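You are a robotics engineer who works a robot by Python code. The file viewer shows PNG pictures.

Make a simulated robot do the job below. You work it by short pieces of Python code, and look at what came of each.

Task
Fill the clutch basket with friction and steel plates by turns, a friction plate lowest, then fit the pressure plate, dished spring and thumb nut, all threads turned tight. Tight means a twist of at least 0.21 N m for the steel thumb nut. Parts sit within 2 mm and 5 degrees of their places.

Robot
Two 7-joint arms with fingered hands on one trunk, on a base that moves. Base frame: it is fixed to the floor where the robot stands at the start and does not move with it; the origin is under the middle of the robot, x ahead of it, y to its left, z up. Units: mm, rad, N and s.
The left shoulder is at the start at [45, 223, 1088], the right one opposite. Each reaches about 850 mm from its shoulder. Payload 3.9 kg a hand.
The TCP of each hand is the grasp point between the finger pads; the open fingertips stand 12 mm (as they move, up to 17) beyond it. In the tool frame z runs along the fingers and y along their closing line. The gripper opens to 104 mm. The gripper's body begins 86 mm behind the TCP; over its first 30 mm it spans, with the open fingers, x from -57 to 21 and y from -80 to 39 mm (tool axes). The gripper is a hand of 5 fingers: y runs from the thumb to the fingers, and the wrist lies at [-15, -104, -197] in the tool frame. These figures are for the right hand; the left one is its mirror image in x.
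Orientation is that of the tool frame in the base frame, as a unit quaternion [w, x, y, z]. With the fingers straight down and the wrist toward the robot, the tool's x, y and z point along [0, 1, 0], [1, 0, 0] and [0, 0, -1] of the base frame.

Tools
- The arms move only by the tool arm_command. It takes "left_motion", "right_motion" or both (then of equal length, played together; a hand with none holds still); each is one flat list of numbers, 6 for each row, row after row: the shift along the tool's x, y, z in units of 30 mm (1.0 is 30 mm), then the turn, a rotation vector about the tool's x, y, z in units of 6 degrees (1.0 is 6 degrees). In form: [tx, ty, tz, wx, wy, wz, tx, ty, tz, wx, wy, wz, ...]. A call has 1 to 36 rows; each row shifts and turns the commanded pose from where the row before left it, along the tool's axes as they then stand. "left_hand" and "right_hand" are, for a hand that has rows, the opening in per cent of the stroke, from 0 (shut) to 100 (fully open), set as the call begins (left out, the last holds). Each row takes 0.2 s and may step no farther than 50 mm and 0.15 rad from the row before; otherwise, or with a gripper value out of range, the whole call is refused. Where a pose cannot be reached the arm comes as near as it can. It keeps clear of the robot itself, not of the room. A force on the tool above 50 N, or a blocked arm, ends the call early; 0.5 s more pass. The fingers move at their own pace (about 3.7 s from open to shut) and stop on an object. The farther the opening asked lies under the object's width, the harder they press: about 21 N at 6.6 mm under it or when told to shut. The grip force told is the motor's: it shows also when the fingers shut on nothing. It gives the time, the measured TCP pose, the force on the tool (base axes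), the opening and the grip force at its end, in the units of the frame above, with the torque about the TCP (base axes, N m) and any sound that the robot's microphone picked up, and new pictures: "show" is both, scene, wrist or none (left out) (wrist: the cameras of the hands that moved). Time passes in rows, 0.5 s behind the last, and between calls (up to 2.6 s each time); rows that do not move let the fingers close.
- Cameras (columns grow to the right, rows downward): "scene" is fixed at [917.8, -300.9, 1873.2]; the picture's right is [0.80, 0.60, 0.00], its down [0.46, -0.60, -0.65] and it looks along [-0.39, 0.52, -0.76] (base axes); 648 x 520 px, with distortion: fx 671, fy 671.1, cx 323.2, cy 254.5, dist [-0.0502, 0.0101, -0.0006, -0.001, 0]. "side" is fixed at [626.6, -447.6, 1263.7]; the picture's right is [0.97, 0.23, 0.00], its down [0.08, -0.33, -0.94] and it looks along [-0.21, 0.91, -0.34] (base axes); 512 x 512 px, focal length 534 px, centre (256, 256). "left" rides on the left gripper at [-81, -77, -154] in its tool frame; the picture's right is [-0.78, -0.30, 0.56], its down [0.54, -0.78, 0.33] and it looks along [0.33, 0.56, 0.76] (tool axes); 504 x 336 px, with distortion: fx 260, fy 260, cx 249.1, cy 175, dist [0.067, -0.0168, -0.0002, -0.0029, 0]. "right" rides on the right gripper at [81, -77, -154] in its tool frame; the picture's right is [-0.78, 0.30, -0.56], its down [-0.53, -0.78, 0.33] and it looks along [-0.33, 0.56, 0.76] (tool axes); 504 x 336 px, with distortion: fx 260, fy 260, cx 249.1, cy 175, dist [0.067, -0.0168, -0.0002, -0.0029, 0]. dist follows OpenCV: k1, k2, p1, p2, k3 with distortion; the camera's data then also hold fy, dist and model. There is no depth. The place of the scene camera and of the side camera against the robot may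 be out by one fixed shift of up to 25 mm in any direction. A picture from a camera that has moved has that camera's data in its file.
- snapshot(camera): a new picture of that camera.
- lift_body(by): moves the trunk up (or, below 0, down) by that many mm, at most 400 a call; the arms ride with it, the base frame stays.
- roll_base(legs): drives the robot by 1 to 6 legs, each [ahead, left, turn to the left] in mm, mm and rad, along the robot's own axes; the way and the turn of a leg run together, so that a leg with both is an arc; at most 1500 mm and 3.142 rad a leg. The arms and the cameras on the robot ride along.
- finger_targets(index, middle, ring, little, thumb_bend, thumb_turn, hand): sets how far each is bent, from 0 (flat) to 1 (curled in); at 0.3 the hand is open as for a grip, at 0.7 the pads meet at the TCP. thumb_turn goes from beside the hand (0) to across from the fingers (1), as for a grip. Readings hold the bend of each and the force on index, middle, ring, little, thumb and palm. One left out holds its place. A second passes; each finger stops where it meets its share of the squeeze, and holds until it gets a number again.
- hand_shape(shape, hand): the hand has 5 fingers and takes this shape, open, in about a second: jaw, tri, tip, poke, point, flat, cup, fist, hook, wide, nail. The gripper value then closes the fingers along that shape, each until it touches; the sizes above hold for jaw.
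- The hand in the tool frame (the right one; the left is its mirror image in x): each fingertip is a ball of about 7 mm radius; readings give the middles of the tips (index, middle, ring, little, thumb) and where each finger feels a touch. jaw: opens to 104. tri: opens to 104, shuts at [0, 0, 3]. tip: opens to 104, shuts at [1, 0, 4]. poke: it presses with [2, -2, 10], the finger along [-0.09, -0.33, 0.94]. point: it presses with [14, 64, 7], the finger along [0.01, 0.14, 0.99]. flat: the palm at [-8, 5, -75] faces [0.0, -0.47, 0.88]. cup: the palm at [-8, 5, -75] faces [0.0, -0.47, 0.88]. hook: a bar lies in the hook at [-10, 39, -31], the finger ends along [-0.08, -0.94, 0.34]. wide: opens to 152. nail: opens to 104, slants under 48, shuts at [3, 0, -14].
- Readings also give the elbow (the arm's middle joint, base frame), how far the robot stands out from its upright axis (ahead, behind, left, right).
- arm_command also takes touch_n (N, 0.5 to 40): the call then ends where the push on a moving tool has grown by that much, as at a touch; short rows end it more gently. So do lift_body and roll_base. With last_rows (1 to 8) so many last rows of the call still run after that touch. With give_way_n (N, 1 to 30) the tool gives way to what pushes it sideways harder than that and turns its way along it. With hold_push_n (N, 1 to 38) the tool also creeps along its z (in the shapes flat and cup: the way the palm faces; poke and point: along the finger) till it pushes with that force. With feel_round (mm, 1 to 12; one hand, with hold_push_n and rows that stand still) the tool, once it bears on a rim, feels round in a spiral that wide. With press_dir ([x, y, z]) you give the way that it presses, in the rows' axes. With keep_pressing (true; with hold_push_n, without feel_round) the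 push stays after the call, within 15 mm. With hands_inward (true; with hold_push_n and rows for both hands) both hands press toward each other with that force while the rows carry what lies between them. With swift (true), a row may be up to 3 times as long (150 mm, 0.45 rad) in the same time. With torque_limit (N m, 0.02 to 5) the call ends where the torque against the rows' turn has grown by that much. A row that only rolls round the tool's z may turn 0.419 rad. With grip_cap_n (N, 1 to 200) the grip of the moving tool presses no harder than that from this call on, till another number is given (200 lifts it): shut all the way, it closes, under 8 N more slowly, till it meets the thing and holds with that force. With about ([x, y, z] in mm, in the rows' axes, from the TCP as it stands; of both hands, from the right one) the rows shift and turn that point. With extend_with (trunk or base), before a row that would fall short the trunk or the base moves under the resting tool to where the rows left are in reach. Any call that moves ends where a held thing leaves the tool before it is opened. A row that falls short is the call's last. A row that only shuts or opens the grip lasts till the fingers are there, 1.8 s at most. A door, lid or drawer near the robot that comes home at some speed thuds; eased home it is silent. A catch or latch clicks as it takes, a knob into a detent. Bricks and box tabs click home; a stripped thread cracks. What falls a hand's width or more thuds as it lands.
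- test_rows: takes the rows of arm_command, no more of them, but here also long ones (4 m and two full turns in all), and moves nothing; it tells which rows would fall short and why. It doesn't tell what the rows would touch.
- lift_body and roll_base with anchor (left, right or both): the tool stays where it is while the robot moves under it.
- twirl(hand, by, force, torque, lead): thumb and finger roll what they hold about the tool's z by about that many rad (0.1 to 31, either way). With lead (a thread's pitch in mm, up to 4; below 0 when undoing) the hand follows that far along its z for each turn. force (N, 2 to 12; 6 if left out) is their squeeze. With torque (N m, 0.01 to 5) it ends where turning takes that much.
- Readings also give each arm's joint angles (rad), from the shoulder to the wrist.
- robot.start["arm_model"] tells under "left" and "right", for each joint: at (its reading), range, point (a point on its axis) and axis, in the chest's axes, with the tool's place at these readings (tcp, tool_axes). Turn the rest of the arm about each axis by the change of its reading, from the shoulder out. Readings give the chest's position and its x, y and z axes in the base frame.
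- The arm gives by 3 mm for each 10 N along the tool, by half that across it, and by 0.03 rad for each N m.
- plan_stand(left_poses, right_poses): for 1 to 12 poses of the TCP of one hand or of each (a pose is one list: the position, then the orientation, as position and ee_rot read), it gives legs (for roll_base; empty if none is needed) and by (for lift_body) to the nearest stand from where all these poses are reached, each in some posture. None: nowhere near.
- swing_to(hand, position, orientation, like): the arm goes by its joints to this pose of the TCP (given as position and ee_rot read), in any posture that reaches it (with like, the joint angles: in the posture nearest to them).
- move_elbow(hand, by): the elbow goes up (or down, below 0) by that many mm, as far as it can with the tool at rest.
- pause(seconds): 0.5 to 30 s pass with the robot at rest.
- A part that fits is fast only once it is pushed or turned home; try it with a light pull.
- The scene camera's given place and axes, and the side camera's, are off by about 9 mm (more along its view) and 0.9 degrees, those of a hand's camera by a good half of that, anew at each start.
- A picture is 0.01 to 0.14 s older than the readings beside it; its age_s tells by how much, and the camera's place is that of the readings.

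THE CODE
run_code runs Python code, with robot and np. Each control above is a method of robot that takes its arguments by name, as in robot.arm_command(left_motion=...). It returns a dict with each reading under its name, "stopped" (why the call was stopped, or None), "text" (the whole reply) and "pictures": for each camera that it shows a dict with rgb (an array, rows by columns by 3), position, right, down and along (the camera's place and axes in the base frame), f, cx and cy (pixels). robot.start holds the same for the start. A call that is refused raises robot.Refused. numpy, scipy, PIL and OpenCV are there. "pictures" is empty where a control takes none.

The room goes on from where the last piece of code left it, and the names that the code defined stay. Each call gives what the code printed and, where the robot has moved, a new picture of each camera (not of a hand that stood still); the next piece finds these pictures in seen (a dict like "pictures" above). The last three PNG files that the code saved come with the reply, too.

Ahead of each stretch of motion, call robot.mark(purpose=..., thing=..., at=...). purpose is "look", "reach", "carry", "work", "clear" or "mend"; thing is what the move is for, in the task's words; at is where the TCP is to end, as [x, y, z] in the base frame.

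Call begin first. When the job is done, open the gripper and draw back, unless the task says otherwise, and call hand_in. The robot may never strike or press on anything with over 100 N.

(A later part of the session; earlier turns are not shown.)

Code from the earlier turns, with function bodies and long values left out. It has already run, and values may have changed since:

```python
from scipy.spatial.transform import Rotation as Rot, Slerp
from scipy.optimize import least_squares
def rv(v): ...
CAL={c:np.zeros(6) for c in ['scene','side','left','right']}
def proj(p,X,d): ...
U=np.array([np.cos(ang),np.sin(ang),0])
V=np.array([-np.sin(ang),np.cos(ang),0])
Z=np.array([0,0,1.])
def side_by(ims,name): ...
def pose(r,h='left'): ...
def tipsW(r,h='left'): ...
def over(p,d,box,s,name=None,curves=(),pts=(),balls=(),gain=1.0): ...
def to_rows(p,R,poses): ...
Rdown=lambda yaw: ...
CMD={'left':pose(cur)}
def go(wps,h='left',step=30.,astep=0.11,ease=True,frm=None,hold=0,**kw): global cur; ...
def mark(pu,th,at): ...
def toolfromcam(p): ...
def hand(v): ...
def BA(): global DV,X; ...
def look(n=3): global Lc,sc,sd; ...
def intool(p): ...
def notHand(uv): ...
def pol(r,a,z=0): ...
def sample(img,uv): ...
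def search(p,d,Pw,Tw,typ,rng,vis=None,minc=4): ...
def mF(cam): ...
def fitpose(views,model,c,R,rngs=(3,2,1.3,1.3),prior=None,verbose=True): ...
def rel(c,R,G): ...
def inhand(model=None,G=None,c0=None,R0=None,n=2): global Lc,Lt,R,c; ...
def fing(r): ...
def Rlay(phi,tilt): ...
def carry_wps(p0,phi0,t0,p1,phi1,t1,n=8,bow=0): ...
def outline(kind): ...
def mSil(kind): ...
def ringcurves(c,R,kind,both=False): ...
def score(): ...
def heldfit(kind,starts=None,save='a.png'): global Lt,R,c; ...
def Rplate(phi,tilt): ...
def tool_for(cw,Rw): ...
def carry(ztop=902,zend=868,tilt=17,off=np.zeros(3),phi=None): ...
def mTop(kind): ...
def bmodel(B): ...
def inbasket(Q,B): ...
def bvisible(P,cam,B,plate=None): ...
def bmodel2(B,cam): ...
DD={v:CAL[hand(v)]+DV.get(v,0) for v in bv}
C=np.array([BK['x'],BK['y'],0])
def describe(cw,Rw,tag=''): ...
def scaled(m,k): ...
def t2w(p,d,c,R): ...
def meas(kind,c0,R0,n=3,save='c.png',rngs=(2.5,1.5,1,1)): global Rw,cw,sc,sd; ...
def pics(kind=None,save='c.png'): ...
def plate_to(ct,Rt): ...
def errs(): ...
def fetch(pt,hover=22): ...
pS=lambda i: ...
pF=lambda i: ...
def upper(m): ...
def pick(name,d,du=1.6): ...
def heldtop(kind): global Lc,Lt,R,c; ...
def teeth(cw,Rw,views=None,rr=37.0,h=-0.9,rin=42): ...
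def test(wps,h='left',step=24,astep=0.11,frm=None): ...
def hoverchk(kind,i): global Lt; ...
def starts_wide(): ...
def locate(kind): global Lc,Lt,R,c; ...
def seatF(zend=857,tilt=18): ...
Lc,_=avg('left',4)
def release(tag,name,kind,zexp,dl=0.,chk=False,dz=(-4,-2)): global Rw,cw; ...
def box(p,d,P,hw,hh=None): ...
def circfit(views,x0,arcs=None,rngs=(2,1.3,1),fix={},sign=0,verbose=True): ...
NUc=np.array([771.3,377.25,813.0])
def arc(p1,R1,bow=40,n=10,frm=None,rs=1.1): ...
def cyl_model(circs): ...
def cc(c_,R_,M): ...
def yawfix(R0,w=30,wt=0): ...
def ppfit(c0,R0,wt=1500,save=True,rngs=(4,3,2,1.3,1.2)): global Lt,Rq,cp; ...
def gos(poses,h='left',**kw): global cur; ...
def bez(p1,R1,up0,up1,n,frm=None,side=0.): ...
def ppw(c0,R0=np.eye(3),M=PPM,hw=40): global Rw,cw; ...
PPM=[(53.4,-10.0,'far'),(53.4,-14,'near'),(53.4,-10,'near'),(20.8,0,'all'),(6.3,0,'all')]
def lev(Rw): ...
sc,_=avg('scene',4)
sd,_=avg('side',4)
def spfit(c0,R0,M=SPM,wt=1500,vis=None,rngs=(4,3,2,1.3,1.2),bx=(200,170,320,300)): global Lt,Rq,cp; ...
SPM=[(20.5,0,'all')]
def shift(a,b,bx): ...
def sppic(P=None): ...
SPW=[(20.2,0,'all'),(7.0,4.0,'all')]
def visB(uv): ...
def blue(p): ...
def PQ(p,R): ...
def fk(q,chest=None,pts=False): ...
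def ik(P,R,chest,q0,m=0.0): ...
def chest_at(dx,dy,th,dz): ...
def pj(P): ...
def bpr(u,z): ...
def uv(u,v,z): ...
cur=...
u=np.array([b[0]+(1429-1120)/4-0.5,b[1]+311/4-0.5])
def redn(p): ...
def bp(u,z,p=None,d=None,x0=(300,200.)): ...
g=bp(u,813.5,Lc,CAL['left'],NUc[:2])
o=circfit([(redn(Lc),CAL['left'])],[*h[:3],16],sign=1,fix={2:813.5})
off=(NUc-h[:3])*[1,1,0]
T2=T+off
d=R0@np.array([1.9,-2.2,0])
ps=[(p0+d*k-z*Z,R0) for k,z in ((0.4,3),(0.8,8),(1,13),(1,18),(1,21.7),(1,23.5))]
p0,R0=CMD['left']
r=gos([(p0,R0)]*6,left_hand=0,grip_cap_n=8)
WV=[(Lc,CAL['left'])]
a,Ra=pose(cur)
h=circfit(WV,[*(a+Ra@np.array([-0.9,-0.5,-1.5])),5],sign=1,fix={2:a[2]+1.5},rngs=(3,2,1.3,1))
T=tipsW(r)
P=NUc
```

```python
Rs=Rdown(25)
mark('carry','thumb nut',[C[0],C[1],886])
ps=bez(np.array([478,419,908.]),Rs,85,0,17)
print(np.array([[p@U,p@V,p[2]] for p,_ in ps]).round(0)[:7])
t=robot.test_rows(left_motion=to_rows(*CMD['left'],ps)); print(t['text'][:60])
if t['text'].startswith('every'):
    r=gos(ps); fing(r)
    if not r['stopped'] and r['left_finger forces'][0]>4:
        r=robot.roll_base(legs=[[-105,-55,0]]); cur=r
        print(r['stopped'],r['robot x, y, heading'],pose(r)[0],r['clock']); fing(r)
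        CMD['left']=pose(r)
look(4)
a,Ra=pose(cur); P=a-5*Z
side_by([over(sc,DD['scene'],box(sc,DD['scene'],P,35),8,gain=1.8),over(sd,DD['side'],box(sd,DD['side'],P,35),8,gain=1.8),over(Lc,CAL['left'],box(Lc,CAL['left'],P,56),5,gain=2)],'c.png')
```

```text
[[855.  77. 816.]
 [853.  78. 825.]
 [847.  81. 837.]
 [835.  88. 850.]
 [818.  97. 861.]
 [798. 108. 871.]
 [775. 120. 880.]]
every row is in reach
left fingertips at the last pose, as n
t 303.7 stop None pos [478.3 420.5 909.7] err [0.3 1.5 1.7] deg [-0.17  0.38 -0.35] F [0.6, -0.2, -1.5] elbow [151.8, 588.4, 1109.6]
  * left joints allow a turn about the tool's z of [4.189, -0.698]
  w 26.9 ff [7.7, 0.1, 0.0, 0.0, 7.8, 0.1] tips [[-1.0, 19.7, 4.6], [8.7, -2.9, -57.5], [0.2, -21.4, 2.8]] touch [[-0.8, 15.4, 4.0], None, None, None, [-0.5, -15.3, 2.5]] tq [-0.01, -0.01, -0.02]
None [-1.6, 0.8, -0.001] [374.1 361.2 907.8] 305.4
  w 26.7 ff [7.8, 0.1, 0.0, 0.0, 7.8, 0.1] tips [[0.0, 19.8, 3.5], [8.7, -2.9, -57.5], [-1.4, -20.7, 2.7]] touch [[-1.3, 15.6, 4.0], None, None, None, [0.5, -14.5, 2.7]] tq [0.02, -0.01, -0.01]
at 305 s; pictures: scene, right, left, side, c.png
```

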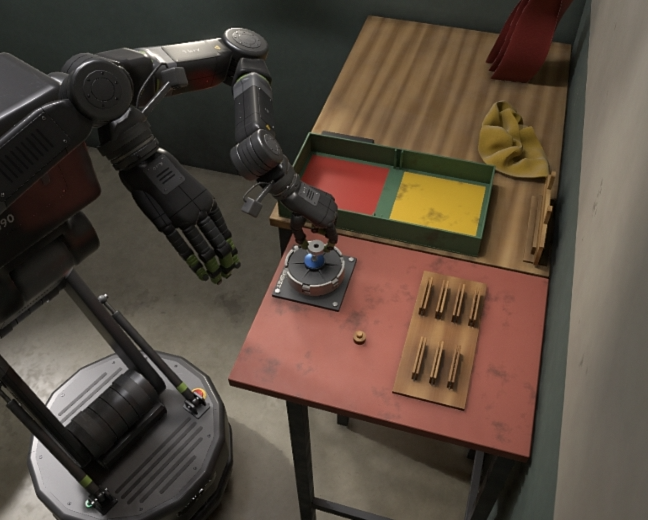

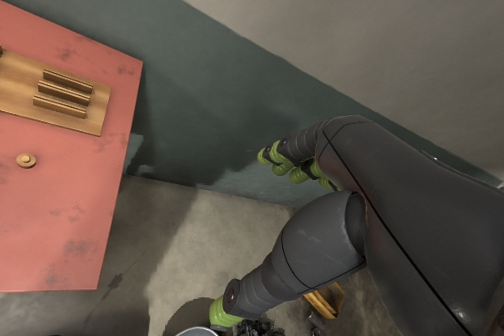

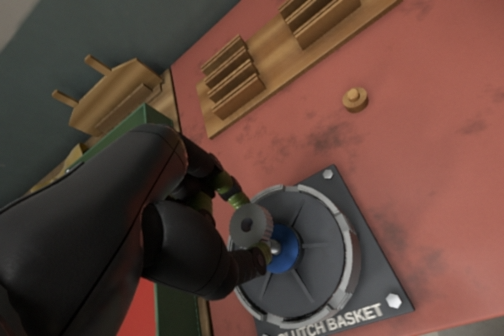

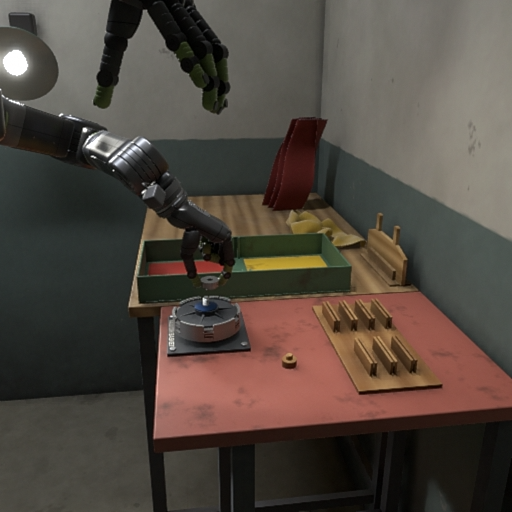

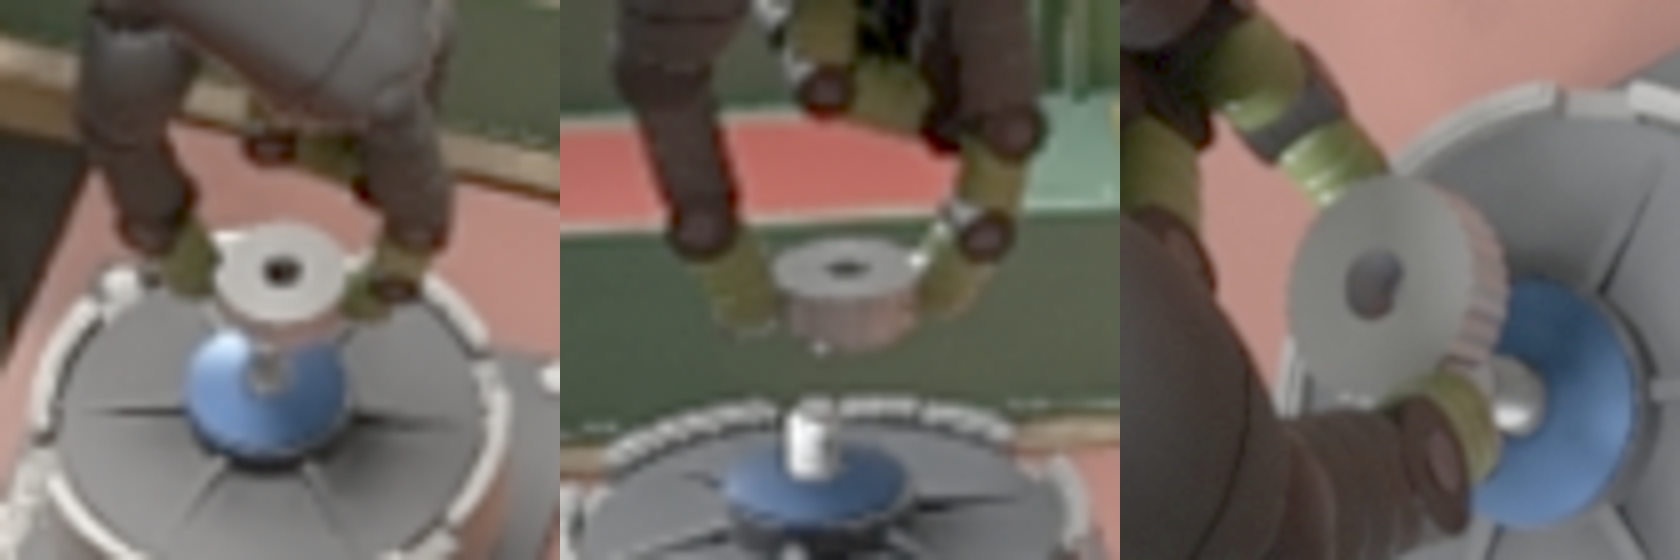

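```python
look(10); FV=[(sc,DD['scene']),(sd,DD['side'])]; WV=[(Lc,CAL['left'])]
print(cur['left_joint angles'],cur.get("left joints allow a turn about the tool's z of"))
a,Ra=pose(cur); print(a,np.degrees(Rot.from_matrix(Ra@Rs.T).as_rotvec()))
hh=circfit(FV,[a[0]-1,a[1],a[2]+1.5,5],sign=1,rngs=(3,2,1.3,1))
NM=[(16,0,'all'),(5.05,0,'all'),(16,-10,'near')]
cw,Rw=fitpose([(sc,DD['scene'],None),(sd,DD['side'],None)],cyl_model(NM[:2]),hh[:3],np.eye(3),rngs=(1.5,1.2,1,1),prior=yawfix(np.eye(3)))
print('world',(cw-C).round(2),'tilt',np.degrees(Rot.from_matrix(Rw).as_rotvec()).round(2))
Lt=intool(Lc); R0=Ra.T
cp,Rq=fitpose([(Lt,CAL['left'],None)],cyl_model(NM[:2]),np.array([0,1.4,-1.5]),R0,rngs=(2,1.5,1.2,1),prior=yawfix(R0,wt=1500))
print('tool',cp,'tilt world',np.degrees(Rot.from_matrix(Ra@Rq).as_rotvec()).round(2))
xw=circfit([(blue(Lc),CAL['left'])],[C[0]+1,C[1]+1,854,20.2],sign=-1,fix={2:854,3:20.03},arcs='near',rngs=(4,3,2,1.3))
rim=circfit(WV,[C[0]+1,C[1]+1,846.6,60],fix={2:846.6},arcs='near',rngs=(3,2,1.3,1))
print('nut-robotframe',a+Ra@cp-C)
st=[C+pol(5,np.arange(0,361,20.),872.5),C+pol(6,np.arange(0,361,20.),858)]
P=a-20*Z
side_by([over(sc,DD['scene'],box(sc,DD['scene'],P,28),10,curves=cc(cw,Rw,NM)+st,gain=1.3),over(sd,DD['side'],box(sd,DD['side'],P,28),10,curves=cc(cw,Rw,NM)+st,gain=1.3),over(Lc,CAL['left'],box(Lc,CAL['left'],P,56),5,curves=cc(a+Ra@cp,Ra@Rq,NM)+[xw[:3]+pol(20,np.arange(0,361,10.)),rim[:3]+pol(rim[3],np.arange(0,361,5.))],gain=1.8)],'c.png')
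```

```text
[0.185, 1.283, -0.403, 2.293, 0.59, -1.391, 1.286] None
[374.1 361.2 907.8] [-0.035  0.158 -0.347]
   circ [374.05 360.89 907.12   4.78] [60, 60] 0.1
  n [84, 84] med res px 0.1
world [  9.08  -3.68 907.37] tilt [ 0.34  0.04 -0.  ]
  n [77] med res px 0.19
tool [0.753 0.855 0.7  ] tilt world [0. 0. 0.]
   circ [363.05 366.11 854.    20.03] [28] 0.15
   circ [365.29 363.36 846.6   57.5 ] [20] 0.34
nut-robotframe [  9.519  -2.173 907.098]
at 305 s; pictures: c.png
```

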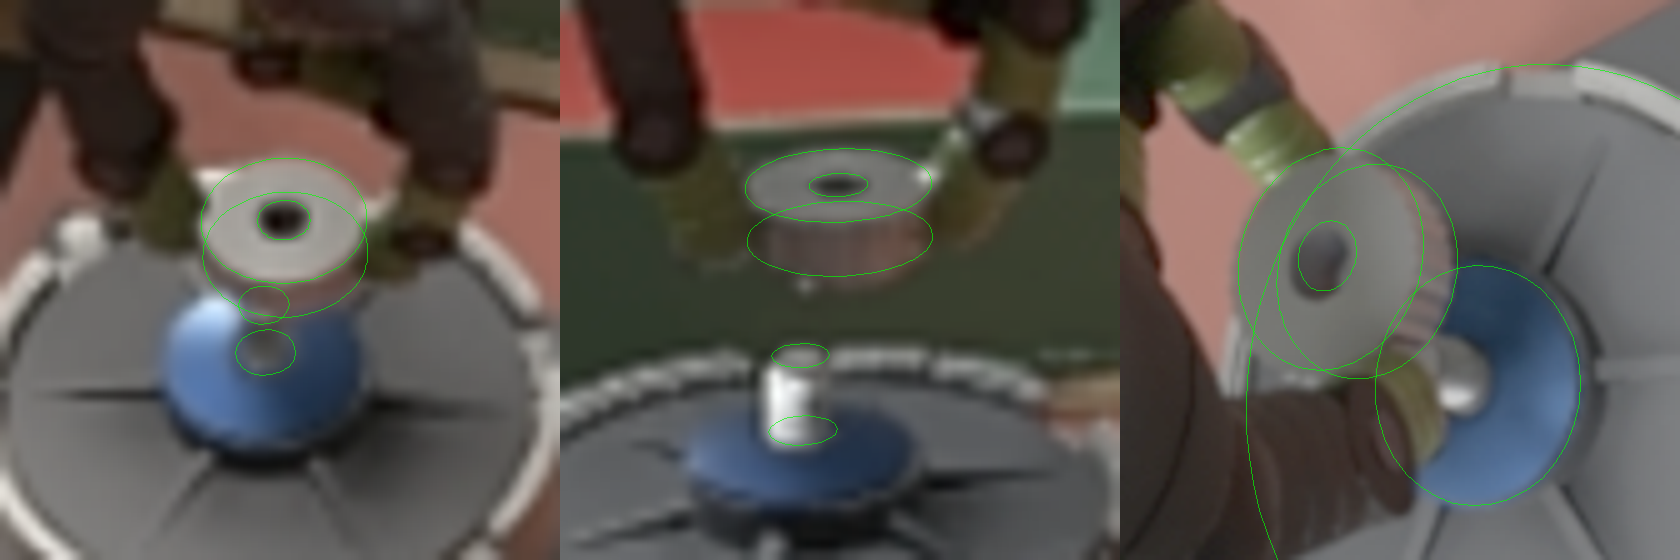

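```python
def nutw(c0,R0=np.eye(3),n=6,pic=True):
    global cw,Rw,FV
    look(n); FV=[(sc,DD['scene']),(sd,DD['side'])]
    cw,Rw=fitpose([(sc,DD['scene'],None),(sd,DD['side'],None)],cyl_model(NM[:2]),np.array(c0,float),R0,rngs=(2,1.5,1.2,1,1),prior=yawfix(np.eye(3)))
    print('nut',(cw-C).round(2),'tilt',np.degrees(Rot.from_matrix(Rw).as_rotvec()).round(2))
    P=cw-8*Z; cv=cc(cw,Rw,NM[:2])
    side_by([over(sc,DD['scene'],box(sc,DD['scene'],P,28),10,curves=cv,gain=1.4),over(sd,DD['side'],box(sd,DD['side'],P,28),10,curves=cv,gain=1.4),over(Lc,CAL['left'],(195,172,307,284),5,gain=1.8)],'c.png')
p0,R0=CMD['left']
d=(C+np.array([-0.2,0,890.7]))-cw
mark('carry','thumb nut',[C[0],C[1],886])
ps=[(p0+d*[k,k,z],R0) for k,z in ((0.15,0.08),(0.5,0.3),(0.85,0.6),(1,0.87),(1,1))]
r=gos(ps); fing(r)
nutw(cw+d,n=10)
```

```text
t 306.7 stop None pos [366.4 367.  891.1] err [ 1.579  2.123 -0.027] deg [0.  0.  0.1] F [0.2, 0.2, -0.7] elbow [42.0, 538.6, 1117.3]
  * left joints allow a turn about the tool's z of [0.698, -0.698]
  w 26.9 ff [7.3, 0.0, 0.0, 0.0, 7.5, 0.0] tips [[0.0, 19.8, 3.5], [8.7, -2.9, -57.5], [-1.4, -20.7, 2.7]] touch [[0.2, 16.6, 3.9], None, None, None, [0.4, -14.7, 3.3]] tq [-0.04, 0.0, 0.02]
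  n [84, 84] med res px 0.1
nut [  0.9    1.13 890.5 ] tilt [ 0.91  0.67 -0.  ]
at 307 s; pictures: scene, left, side, c.png
```

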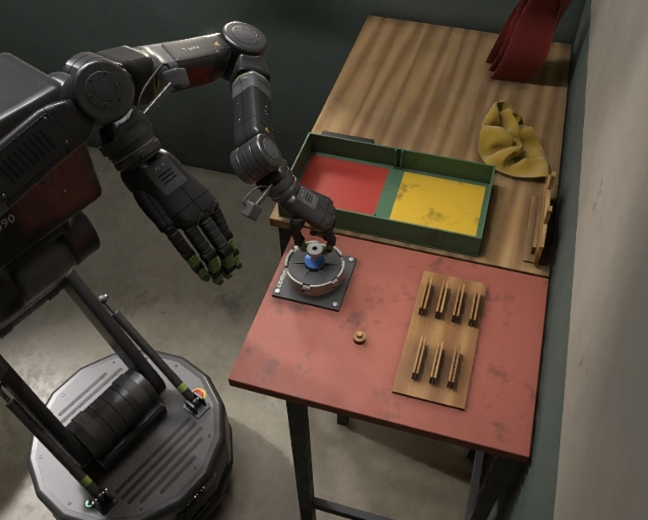

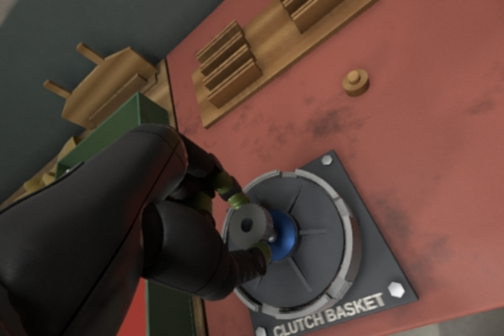

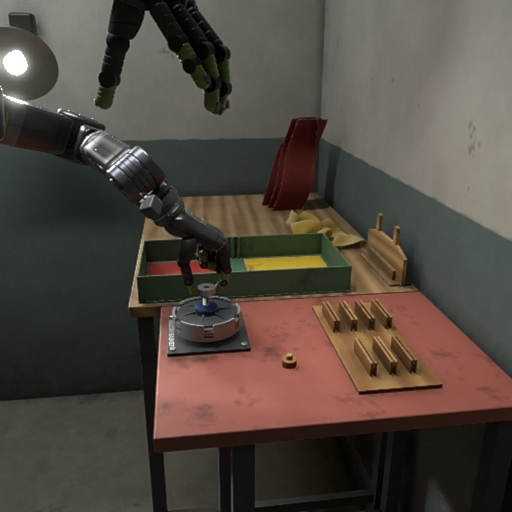

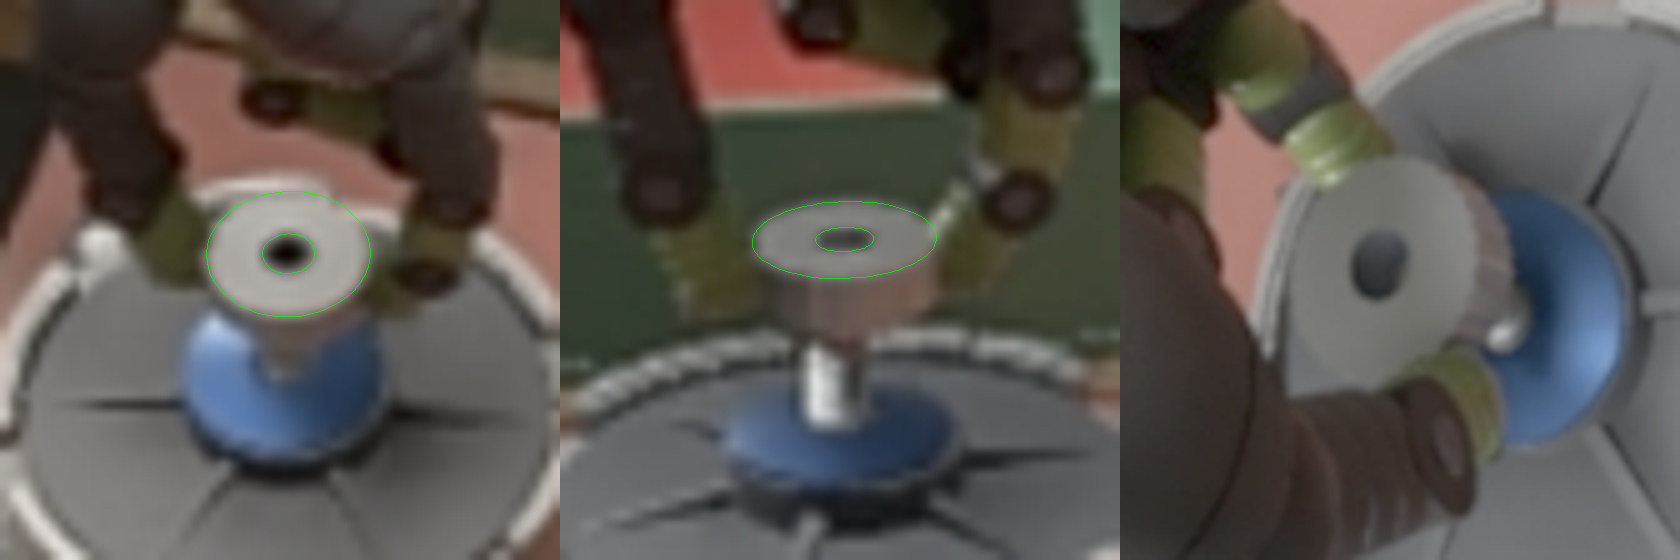

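```python
p0,R0=CMD['left']
d=np.array([-1.05,-0.8,-2.0])
ps=[(p0+d*[k,k,z],R0) for k,z in ((0.5,0.3),(1,0.7),(1,1))]
r=gos(ps,touch_n=2); fing(r)
nutw(cw+d,n=10)
```

```text
t 307.7 stop None pos [364.6 365.8 889.4] err [0.829 1.723 0.273] deg [0.06 0.1  0.1 ] F [0.1, -0.4, -0.4] elbow [40.8, 538.3, 1114.2]
  * left joints allow a turn about the tool's z of [0.698, -0.698]
  w 27.1 ff [7.3, 0.0, 0.1, 0.1, 7.3, 0.0] tips [[0.0, 19.8, 3.5], [8.7, -2.9, -57.5], [0.3, -21.3, 3.4]] touch [[-0.7, 16.1, 4.3], None, None, None, [0.2, -15.5, 3.2]] tq [-0.01, -0.01, 0.02]
  n [83, 84] med res px 0.1
nut [ -0.08   0.41 888.83] tilt [ 0.47  0.34 -0.  ]
at 308 s; pictures: scene, side, c.png
```

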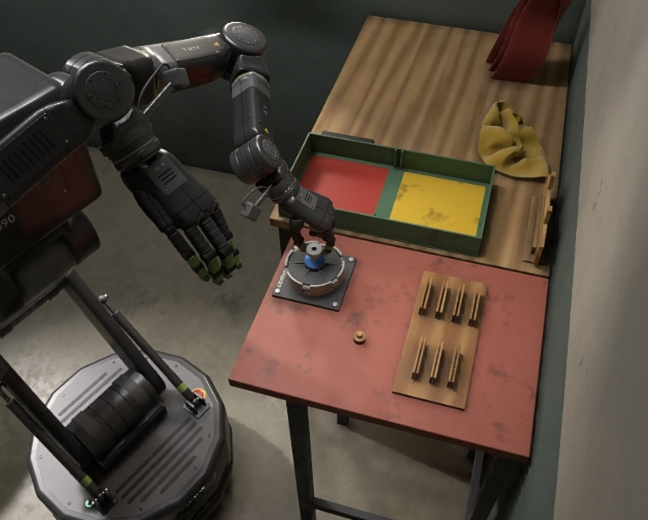

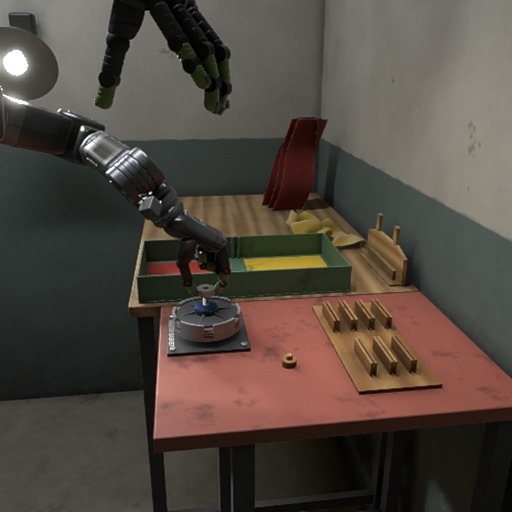

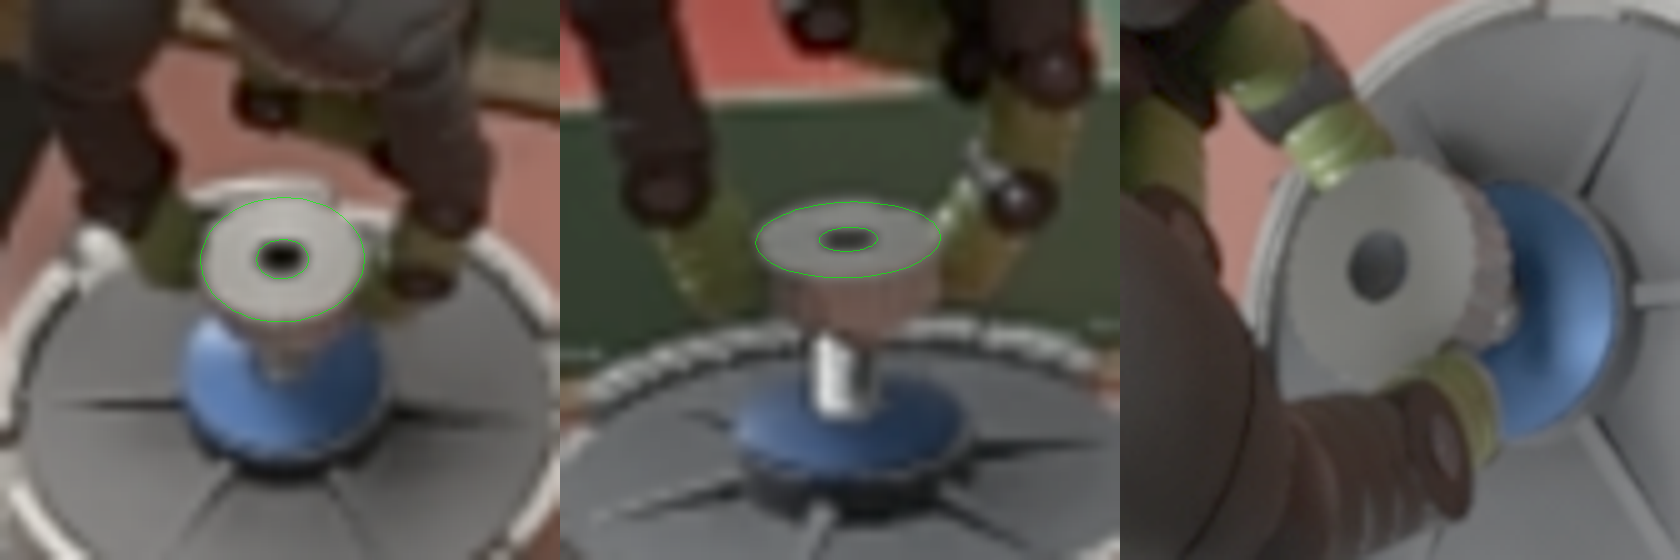

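```python
p0,R0=CMD['left']; a0=pose(cur)[0]
ps=[(p0+np.array([0,-0.2,-z]),R0) for z in np.arange(1,9)*0.9]
r=gos(ps,touch_n=2); fing(r)
nutw(cw+(pose(r)[0]-a0)*[0,0,1],n=10)
```

```text
t 309.8 stop None pos [364.5 365.  881. ] err [ 0.729  1.123 -0.927] deg [0.06 0.1  0.1 ] F [1.2, -1.7, -0.7] elbow [40.7, 535.3, 1108.7]
  * left joints allow a turn about the tool's z of [0.698, -0.698]
  w 27.1 ff [7.9, 0.1, 0.0, 0.0, 7.2, 0.0] tips [[0.0, 19.8, 3.5], [8.7, -2.9, -57.5], [0.3, -21.3, 3.4]] touch [[0.1, 15.6, 4.3], None, None, None, [-0.3, -15.3, 3.8]] tq [0.01, -0.03, -0.05]
  n [84, 84] med res px 0.1
nut [ -0.31  -0.53 880.9 ] tilt [ 0.69  0.61 -0.  ]
at 310 s; pictures: scene, left, side, c.png
```

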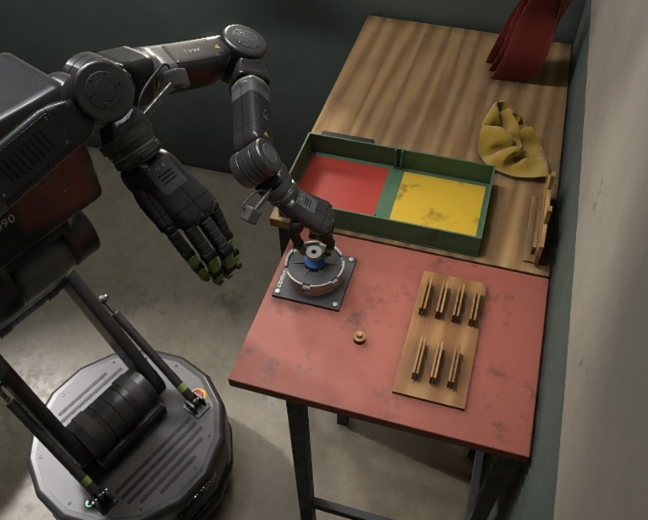

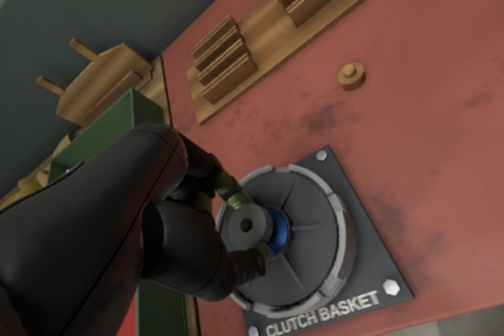

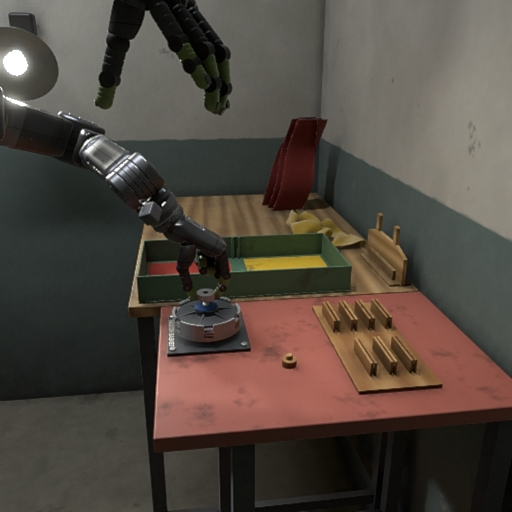

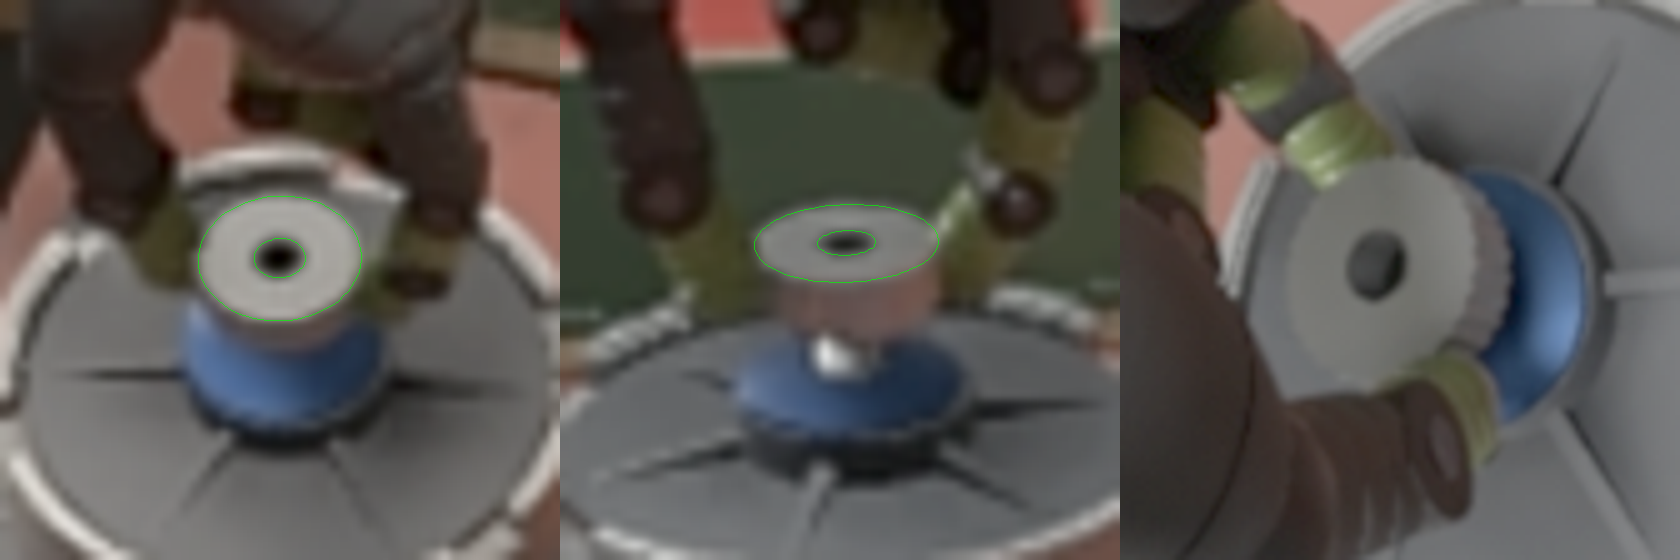

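```python
p0,R0=CMD['left']; a0=pose(cur)[0]
mark('carry','thumb nut',[C[0],C[1],877])
ps=[(p0+np.array([0.15,-0.25,-z]),R0) for z in np.arange(1,12)*0.8]
r=gos(ps,touch_n=2.2); fing(r)
nutw(cw+(pose(r)[0]-a0)*[0,0,1],n=10)
```

```text
t 311.6 stop stopped in row 7 (left hand): the force on the tool changed by as much as was asked; the commanded pose now lies on the row's line, as far along as the tool got pos [364.3 362.8 878.8] err [ 0.379 -0.827  5.673] deg [0.06 0.1  0.1 ] F [0.0, 1.1, 1.5] elbow [43.6, 534.7, 1108.0]
  * left joints allow a turn about the tool's z of [0.698, -0.698]
  * stopped in row 7 (left hand) the force on the tool changed by as much as was asked; the commanded pose now lies on the row's line, as far along as the tool got
  w 25.5 ff [7.7, 0.0, 0.0, 0.0, 7.0, 0.0] tips [[0.0, 19.8, 3.5], [8.7, -2.9, -57.5], [1.5, -20.6, 3.0]] touch [[-0.3, 16.2, 3.7], None, None, None, [0.7, -15.3, 3.0]] tq [0.01, 0.01, -0.01]
  n [84, 84] med res px 0.1
nut [ -0.13   0.11 877.7 ] tilt [ 0.37 -0.04  0.  ]
at 312 s; pictures: scene, left, side, c.png
```

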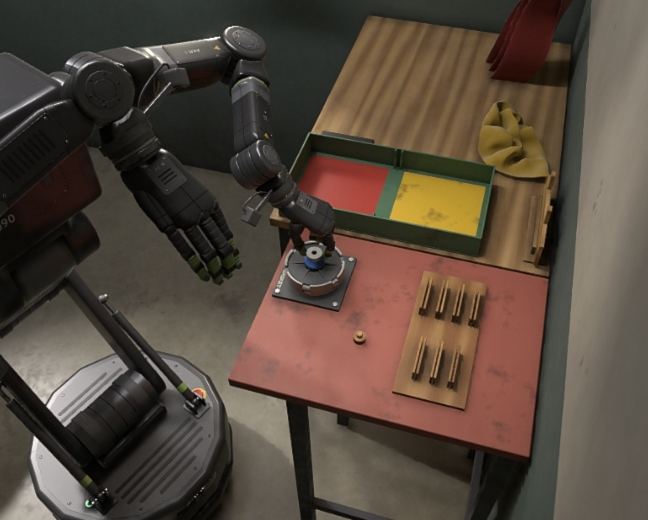

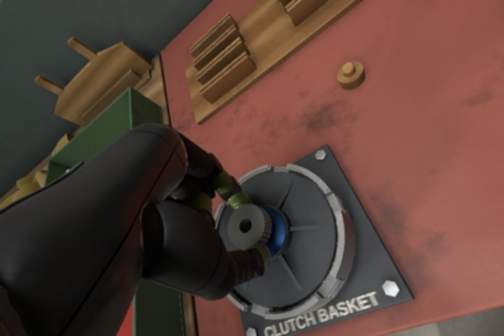

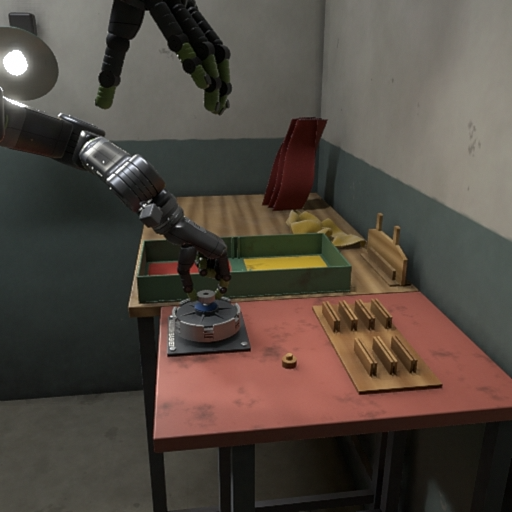

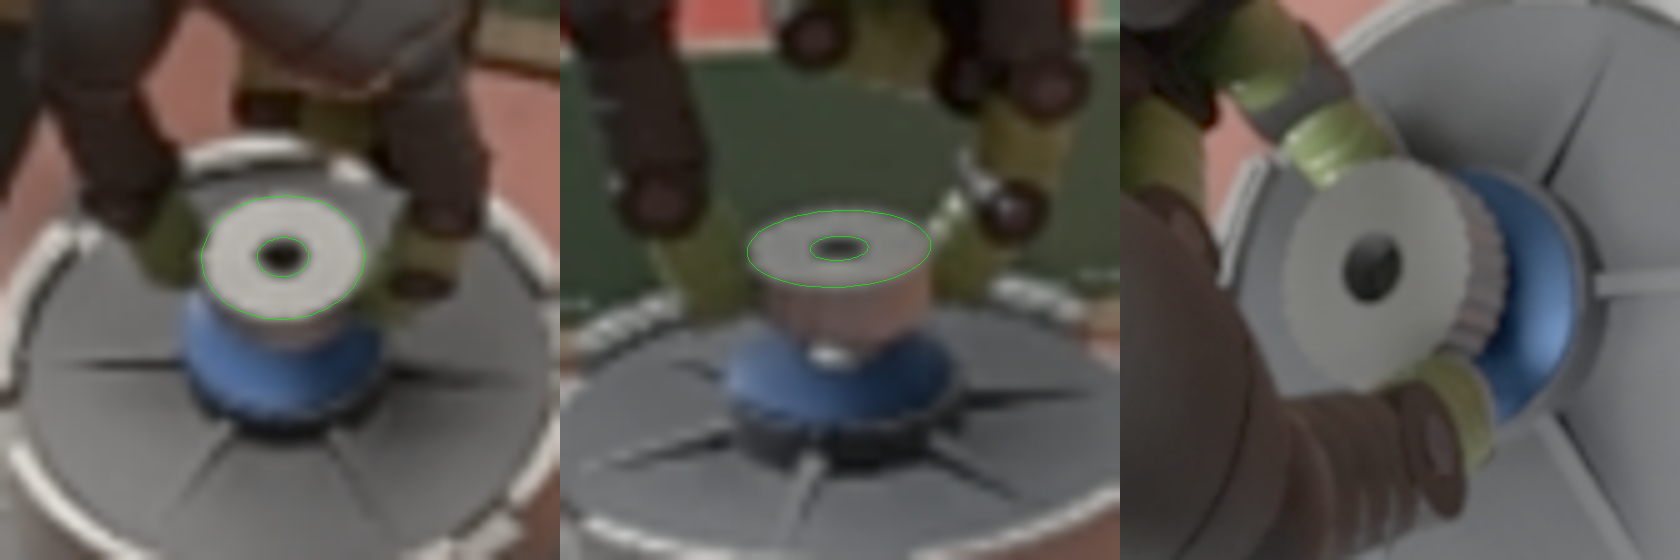

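```python
mark('work','thumb nut',[C[0],C[1],873])
r=robot.twirl(hand='left',by=9.4,force=6,torque=0.12,lead=1.5); cur=r
print('\n'.join(l for l in r['text'].split('\n') if not l.startswith('right')))
CMD['left']=pose(r)
nutw(cw-1.2*Z,n=10)
```

```text
clock: 343.8
left_position: [364.0, 364.9, 877.0]
left_ee_rot: [-0.002, 0.539, 0.842, -0.001]
left_wrist_force: [-0.6, 0.7, 0.4]
left_ft_torque: [-0.04, 0.01, 0.01]
left_gripper_width: 34.7
left_finger_force: 0.0
left_shape: tip
left_bend: [0.56, 0.95, 0.97, 0.99, 0.58, 1.0]
left_finger forces: [0.0, 0.0, 0.0, 0.0, 0.0, 0.0]
left_fingertips: [[0.4, 25.1, 4.2], [9.2, -2.2, -50.6], [25.2, -4.7, -59.2], [36.2, -7.1, -65.5], [2.3, -25.8, 2.8]]
left_joint angles: [0.087, 1.288, -0.428, 2.278, 0.499, -1.312, 1.337]
left_elbow: [41.5, 533.1, 1105.6]
trunk travel left (down, up): [-318.0, 73.0]
robot x, y, heading: [-1.5, 0.8, -0.001]
stands out: [508.0, 356.0, 614.0, 311.0]
chest position: [-25.6, 1.6, 1204.2]
chest axes: [[0.9998, -0.0031, -0.0212], [0.0031, 1.0, -0.0019], [0.0212, 0.0019, 0.9998]]
fingers rolled: 9.39
strokes: 16
  n [82, 84] med res px 0.1
nut [ -0.1   -0.07 874.76] tilt [-0.36  0.34  0.  ]
at 344 s; pictures: scene, left, side, c.png
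```

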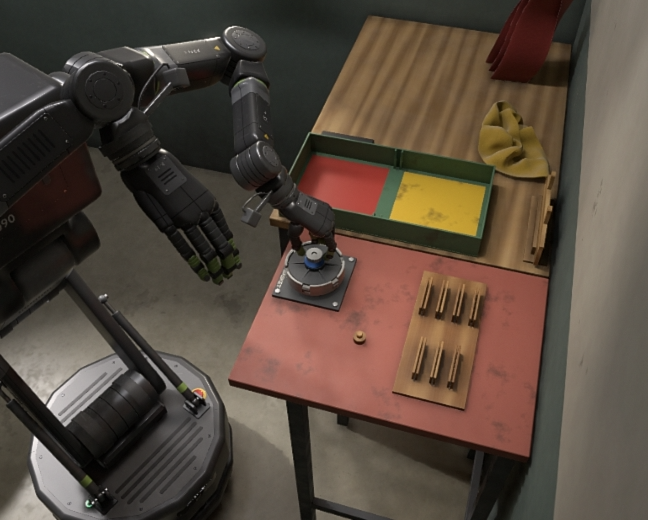

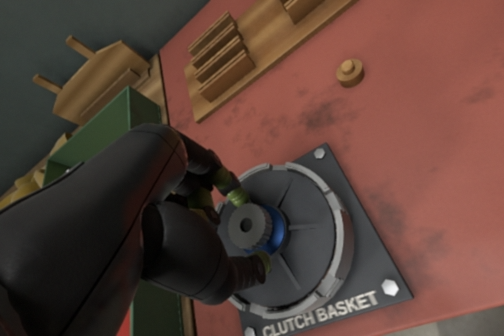

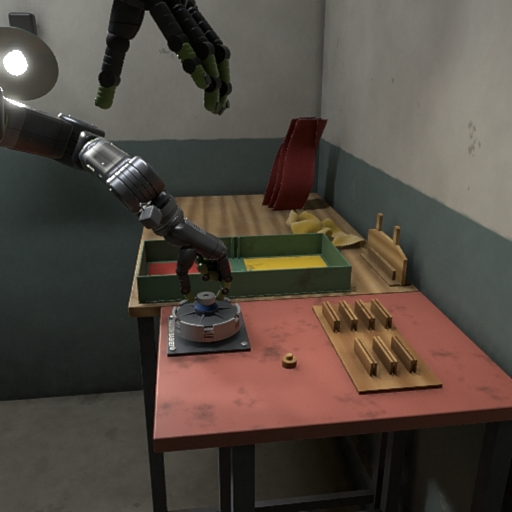

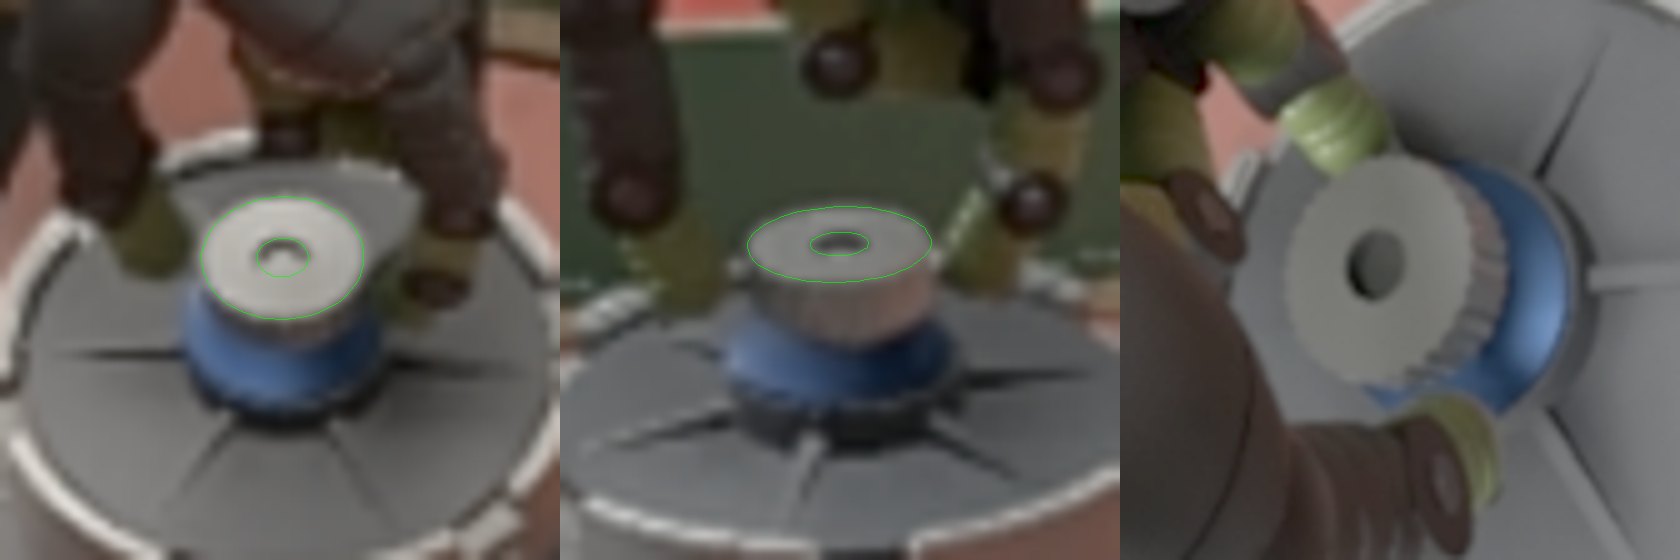

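```python
p0,R0=CMD['left']
mark('work','thumb nut',[C[0],C[1],872])
r=gos([(p0-1.8*Z,R0)],grip_cap_n=200); fing(r)
r=robot.twirl(hand='left',by=16,force=8,torque=0.30,lead=2.0); cur=r
print('\n'.join(l for l in r['text'].split('\n') if not l.startswith('right')))
CMD['left']=pose(r)
nutw(cw-2.2*Z,n=10)
```

```text
t 344.4 stop None pos [364.  363.7 875.4] err [ 0.  -1.2  0.2] deg [-0.06 -0.1   0.  ] F [-0.2, 1.3, -0.1] elbow [44.2, 535.0, 1101.1]
  * left joints allow a turn about the tool's z of [0.698, -0.698]
  w 35.6 ff [0.1, 0.0, 0.1, 0.1, 0.0, 0.0] tips [[0.4, 25.1, 4.2], [9.2, -3.7, -47.0], [0.0, -26.5, 3.1]] touch None tq [0.02, -0.02, 0.0]
clock: 407.7
left_position: [360.8, 362.2, 871.2]
left_ee_rot: [-0.002, 0.677, 0.736, 0.0]
left_wrist_force: [0.4, -0.5, -0.1]
left_mean force: [0.51, -2.17, -0.22]
left_ft_torque: [0.0, -0.01, -0.01]
left_gripper_width: 35.6
left_finger_force: 0.1
left_shape: tip
left_bend: [0.54, 0.94, 0.97, 0.97, 0.57, 1.0]
left_finger forces: [0.5, 0.1, 0.1, 0.0, 0.0, 0.0]
left_fingertips: [[-0.1, 27.0, 4.1], [8.6, -3.1, -49.4], [25.0, -5.9, -57.9], [37.0, -7.7, -63.7], [-1.3, -25.8, 2.6]]
left_touch: [[-0.4, 19.3, 4.3], -, -, -, -]
left_joint angles: [0.667, 1.525, -1.141, 2.246, 0.578, -0.876, 1.196]
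left_elbow: [44.6, 549.9, 1179.4]
trunk travel left (down, up): [-318.0, 73.0]
robot x, y, heading: [-1.5, 0.9, -0.001]
stands out: [509.0, 356.0, 620.0, 311.0]
chest position: [-25.4, 1.8, 1204.2]
chest axes: [[0.9998, -0.0032, -0.0213], [0.0031, 1.0, -0.0021], [0.0213, 0.002, 0.9998]]
fingers rolled: 13.142
strokes: 18
  n [84, 79] med res px 0.1
nut [ -0.25   0.03 871.44] tilt [ 0.88 -0.11  0.  ]
at 408 s; pictures: scene, left, side, c.png
```

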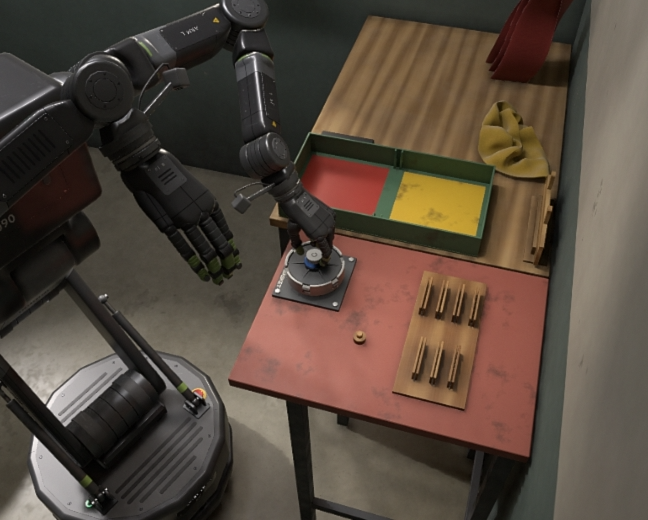

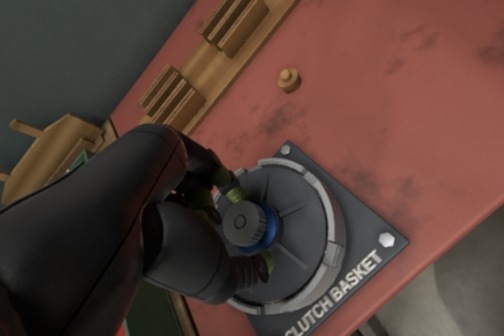

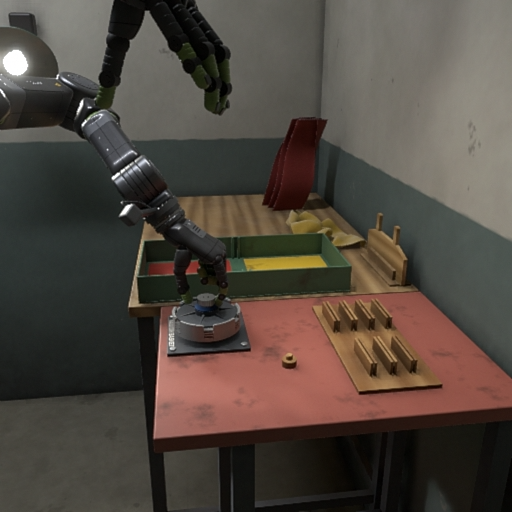

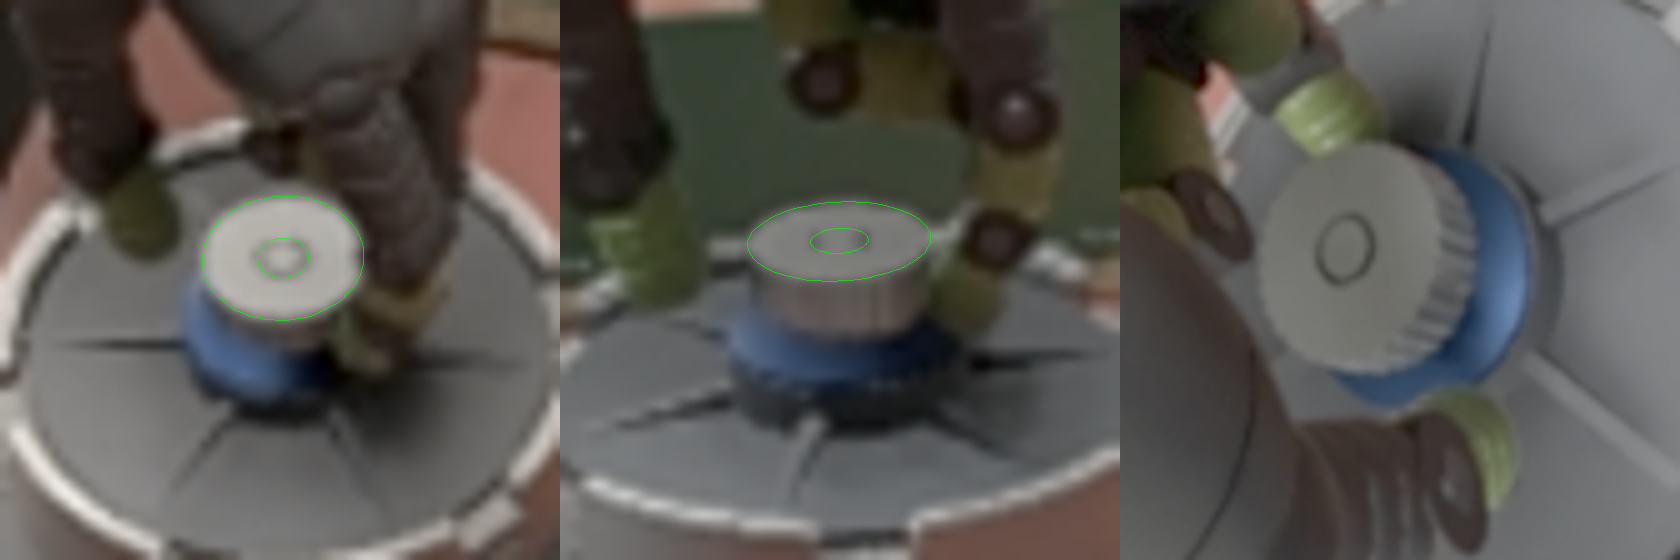

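```python
print(r['stopped'])
print({k:v for k,v in r.items() if k not in ('text','pictures') and not k.startswith('right')})
print(r['text'][-400:])
```

```text
None
{'stopped': None, 'clock': 407.7, 'left_position': [360.8, 362.2, 871.2], 'left_ee_rot': [-0.002, 0.677, 0.736, 0.0], 'left_wrist_force': [0.4, -0.5, -0.1], 'left_mean force': [0.51, -2.17, -0.22], 'left_ft_torque': [0.0, -0.01, -0.01], 'left_gripper_width': 35.6, 'left_finger_force': 0.1, 'left_shape': 'tip', 'left_bend': [0.54, 0.94, 0.97, 0.97, 0.57, 1.0], 'left_finger forces': [0.5, 0.1, 0.1, 0.0, 0.0, 0.0], 'left_fingertips': [[-0.1, 27.0, 4.1], [8.6, -3.1, -49.4], [25.0, -5.9, -57.9], [37.0, -7.7, -63.7], [-1.3, -25.8, 2.6]], 'left_touch': [[-0.4, 19.3, 4.3], None, None, None, None], 'left_joint angles': [0.667, 1.525, -1.141, 2.246, 0.578, -0.876, 1.196], 'left_elbow': [44.6, 549.9, 1179.4], 'trunk travel left (down, up)': [-318.0, 73.0], 'robot x, y, heading': [-1.5, 0.9, -0.001], 'stands out': [509.0, 356.0, 620.0, 311.0], 'chest position': [-25.4, 1.8, 1204.2], 'chest axes': [[0.9998, -0.0032, -0.0213], [0.0031, 1.0, -0.0021], [0.0213, 0.002, 0.9998]], 'fingers rolled': 13.142, 'strokes': 18}
2]]
right_joint angles: [2.079, 0.159, -1.421, 1.625, -1.724, 1.7, -1.695]
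right_elbow: [300.1, -256.0, 1356.4]
trunk travel left (down, up): [-318.0, 73.0]
robot x, y, heading: [-1.5, 0.9, -0.001]
stands out: [509.0, 356.0, 620.0, 311.0]
chest position: [-25.4, 1.8, 1204.2]
chest axes: [[0.9998, -0.0032, -0.0213], [0.0031, 1.0, -0.0021], [0.0213, 0.002, 0.9998]]
fingers rolled: 13.142
strokes: 18
at 408 s; pictures: none, as the robot has not moved
```

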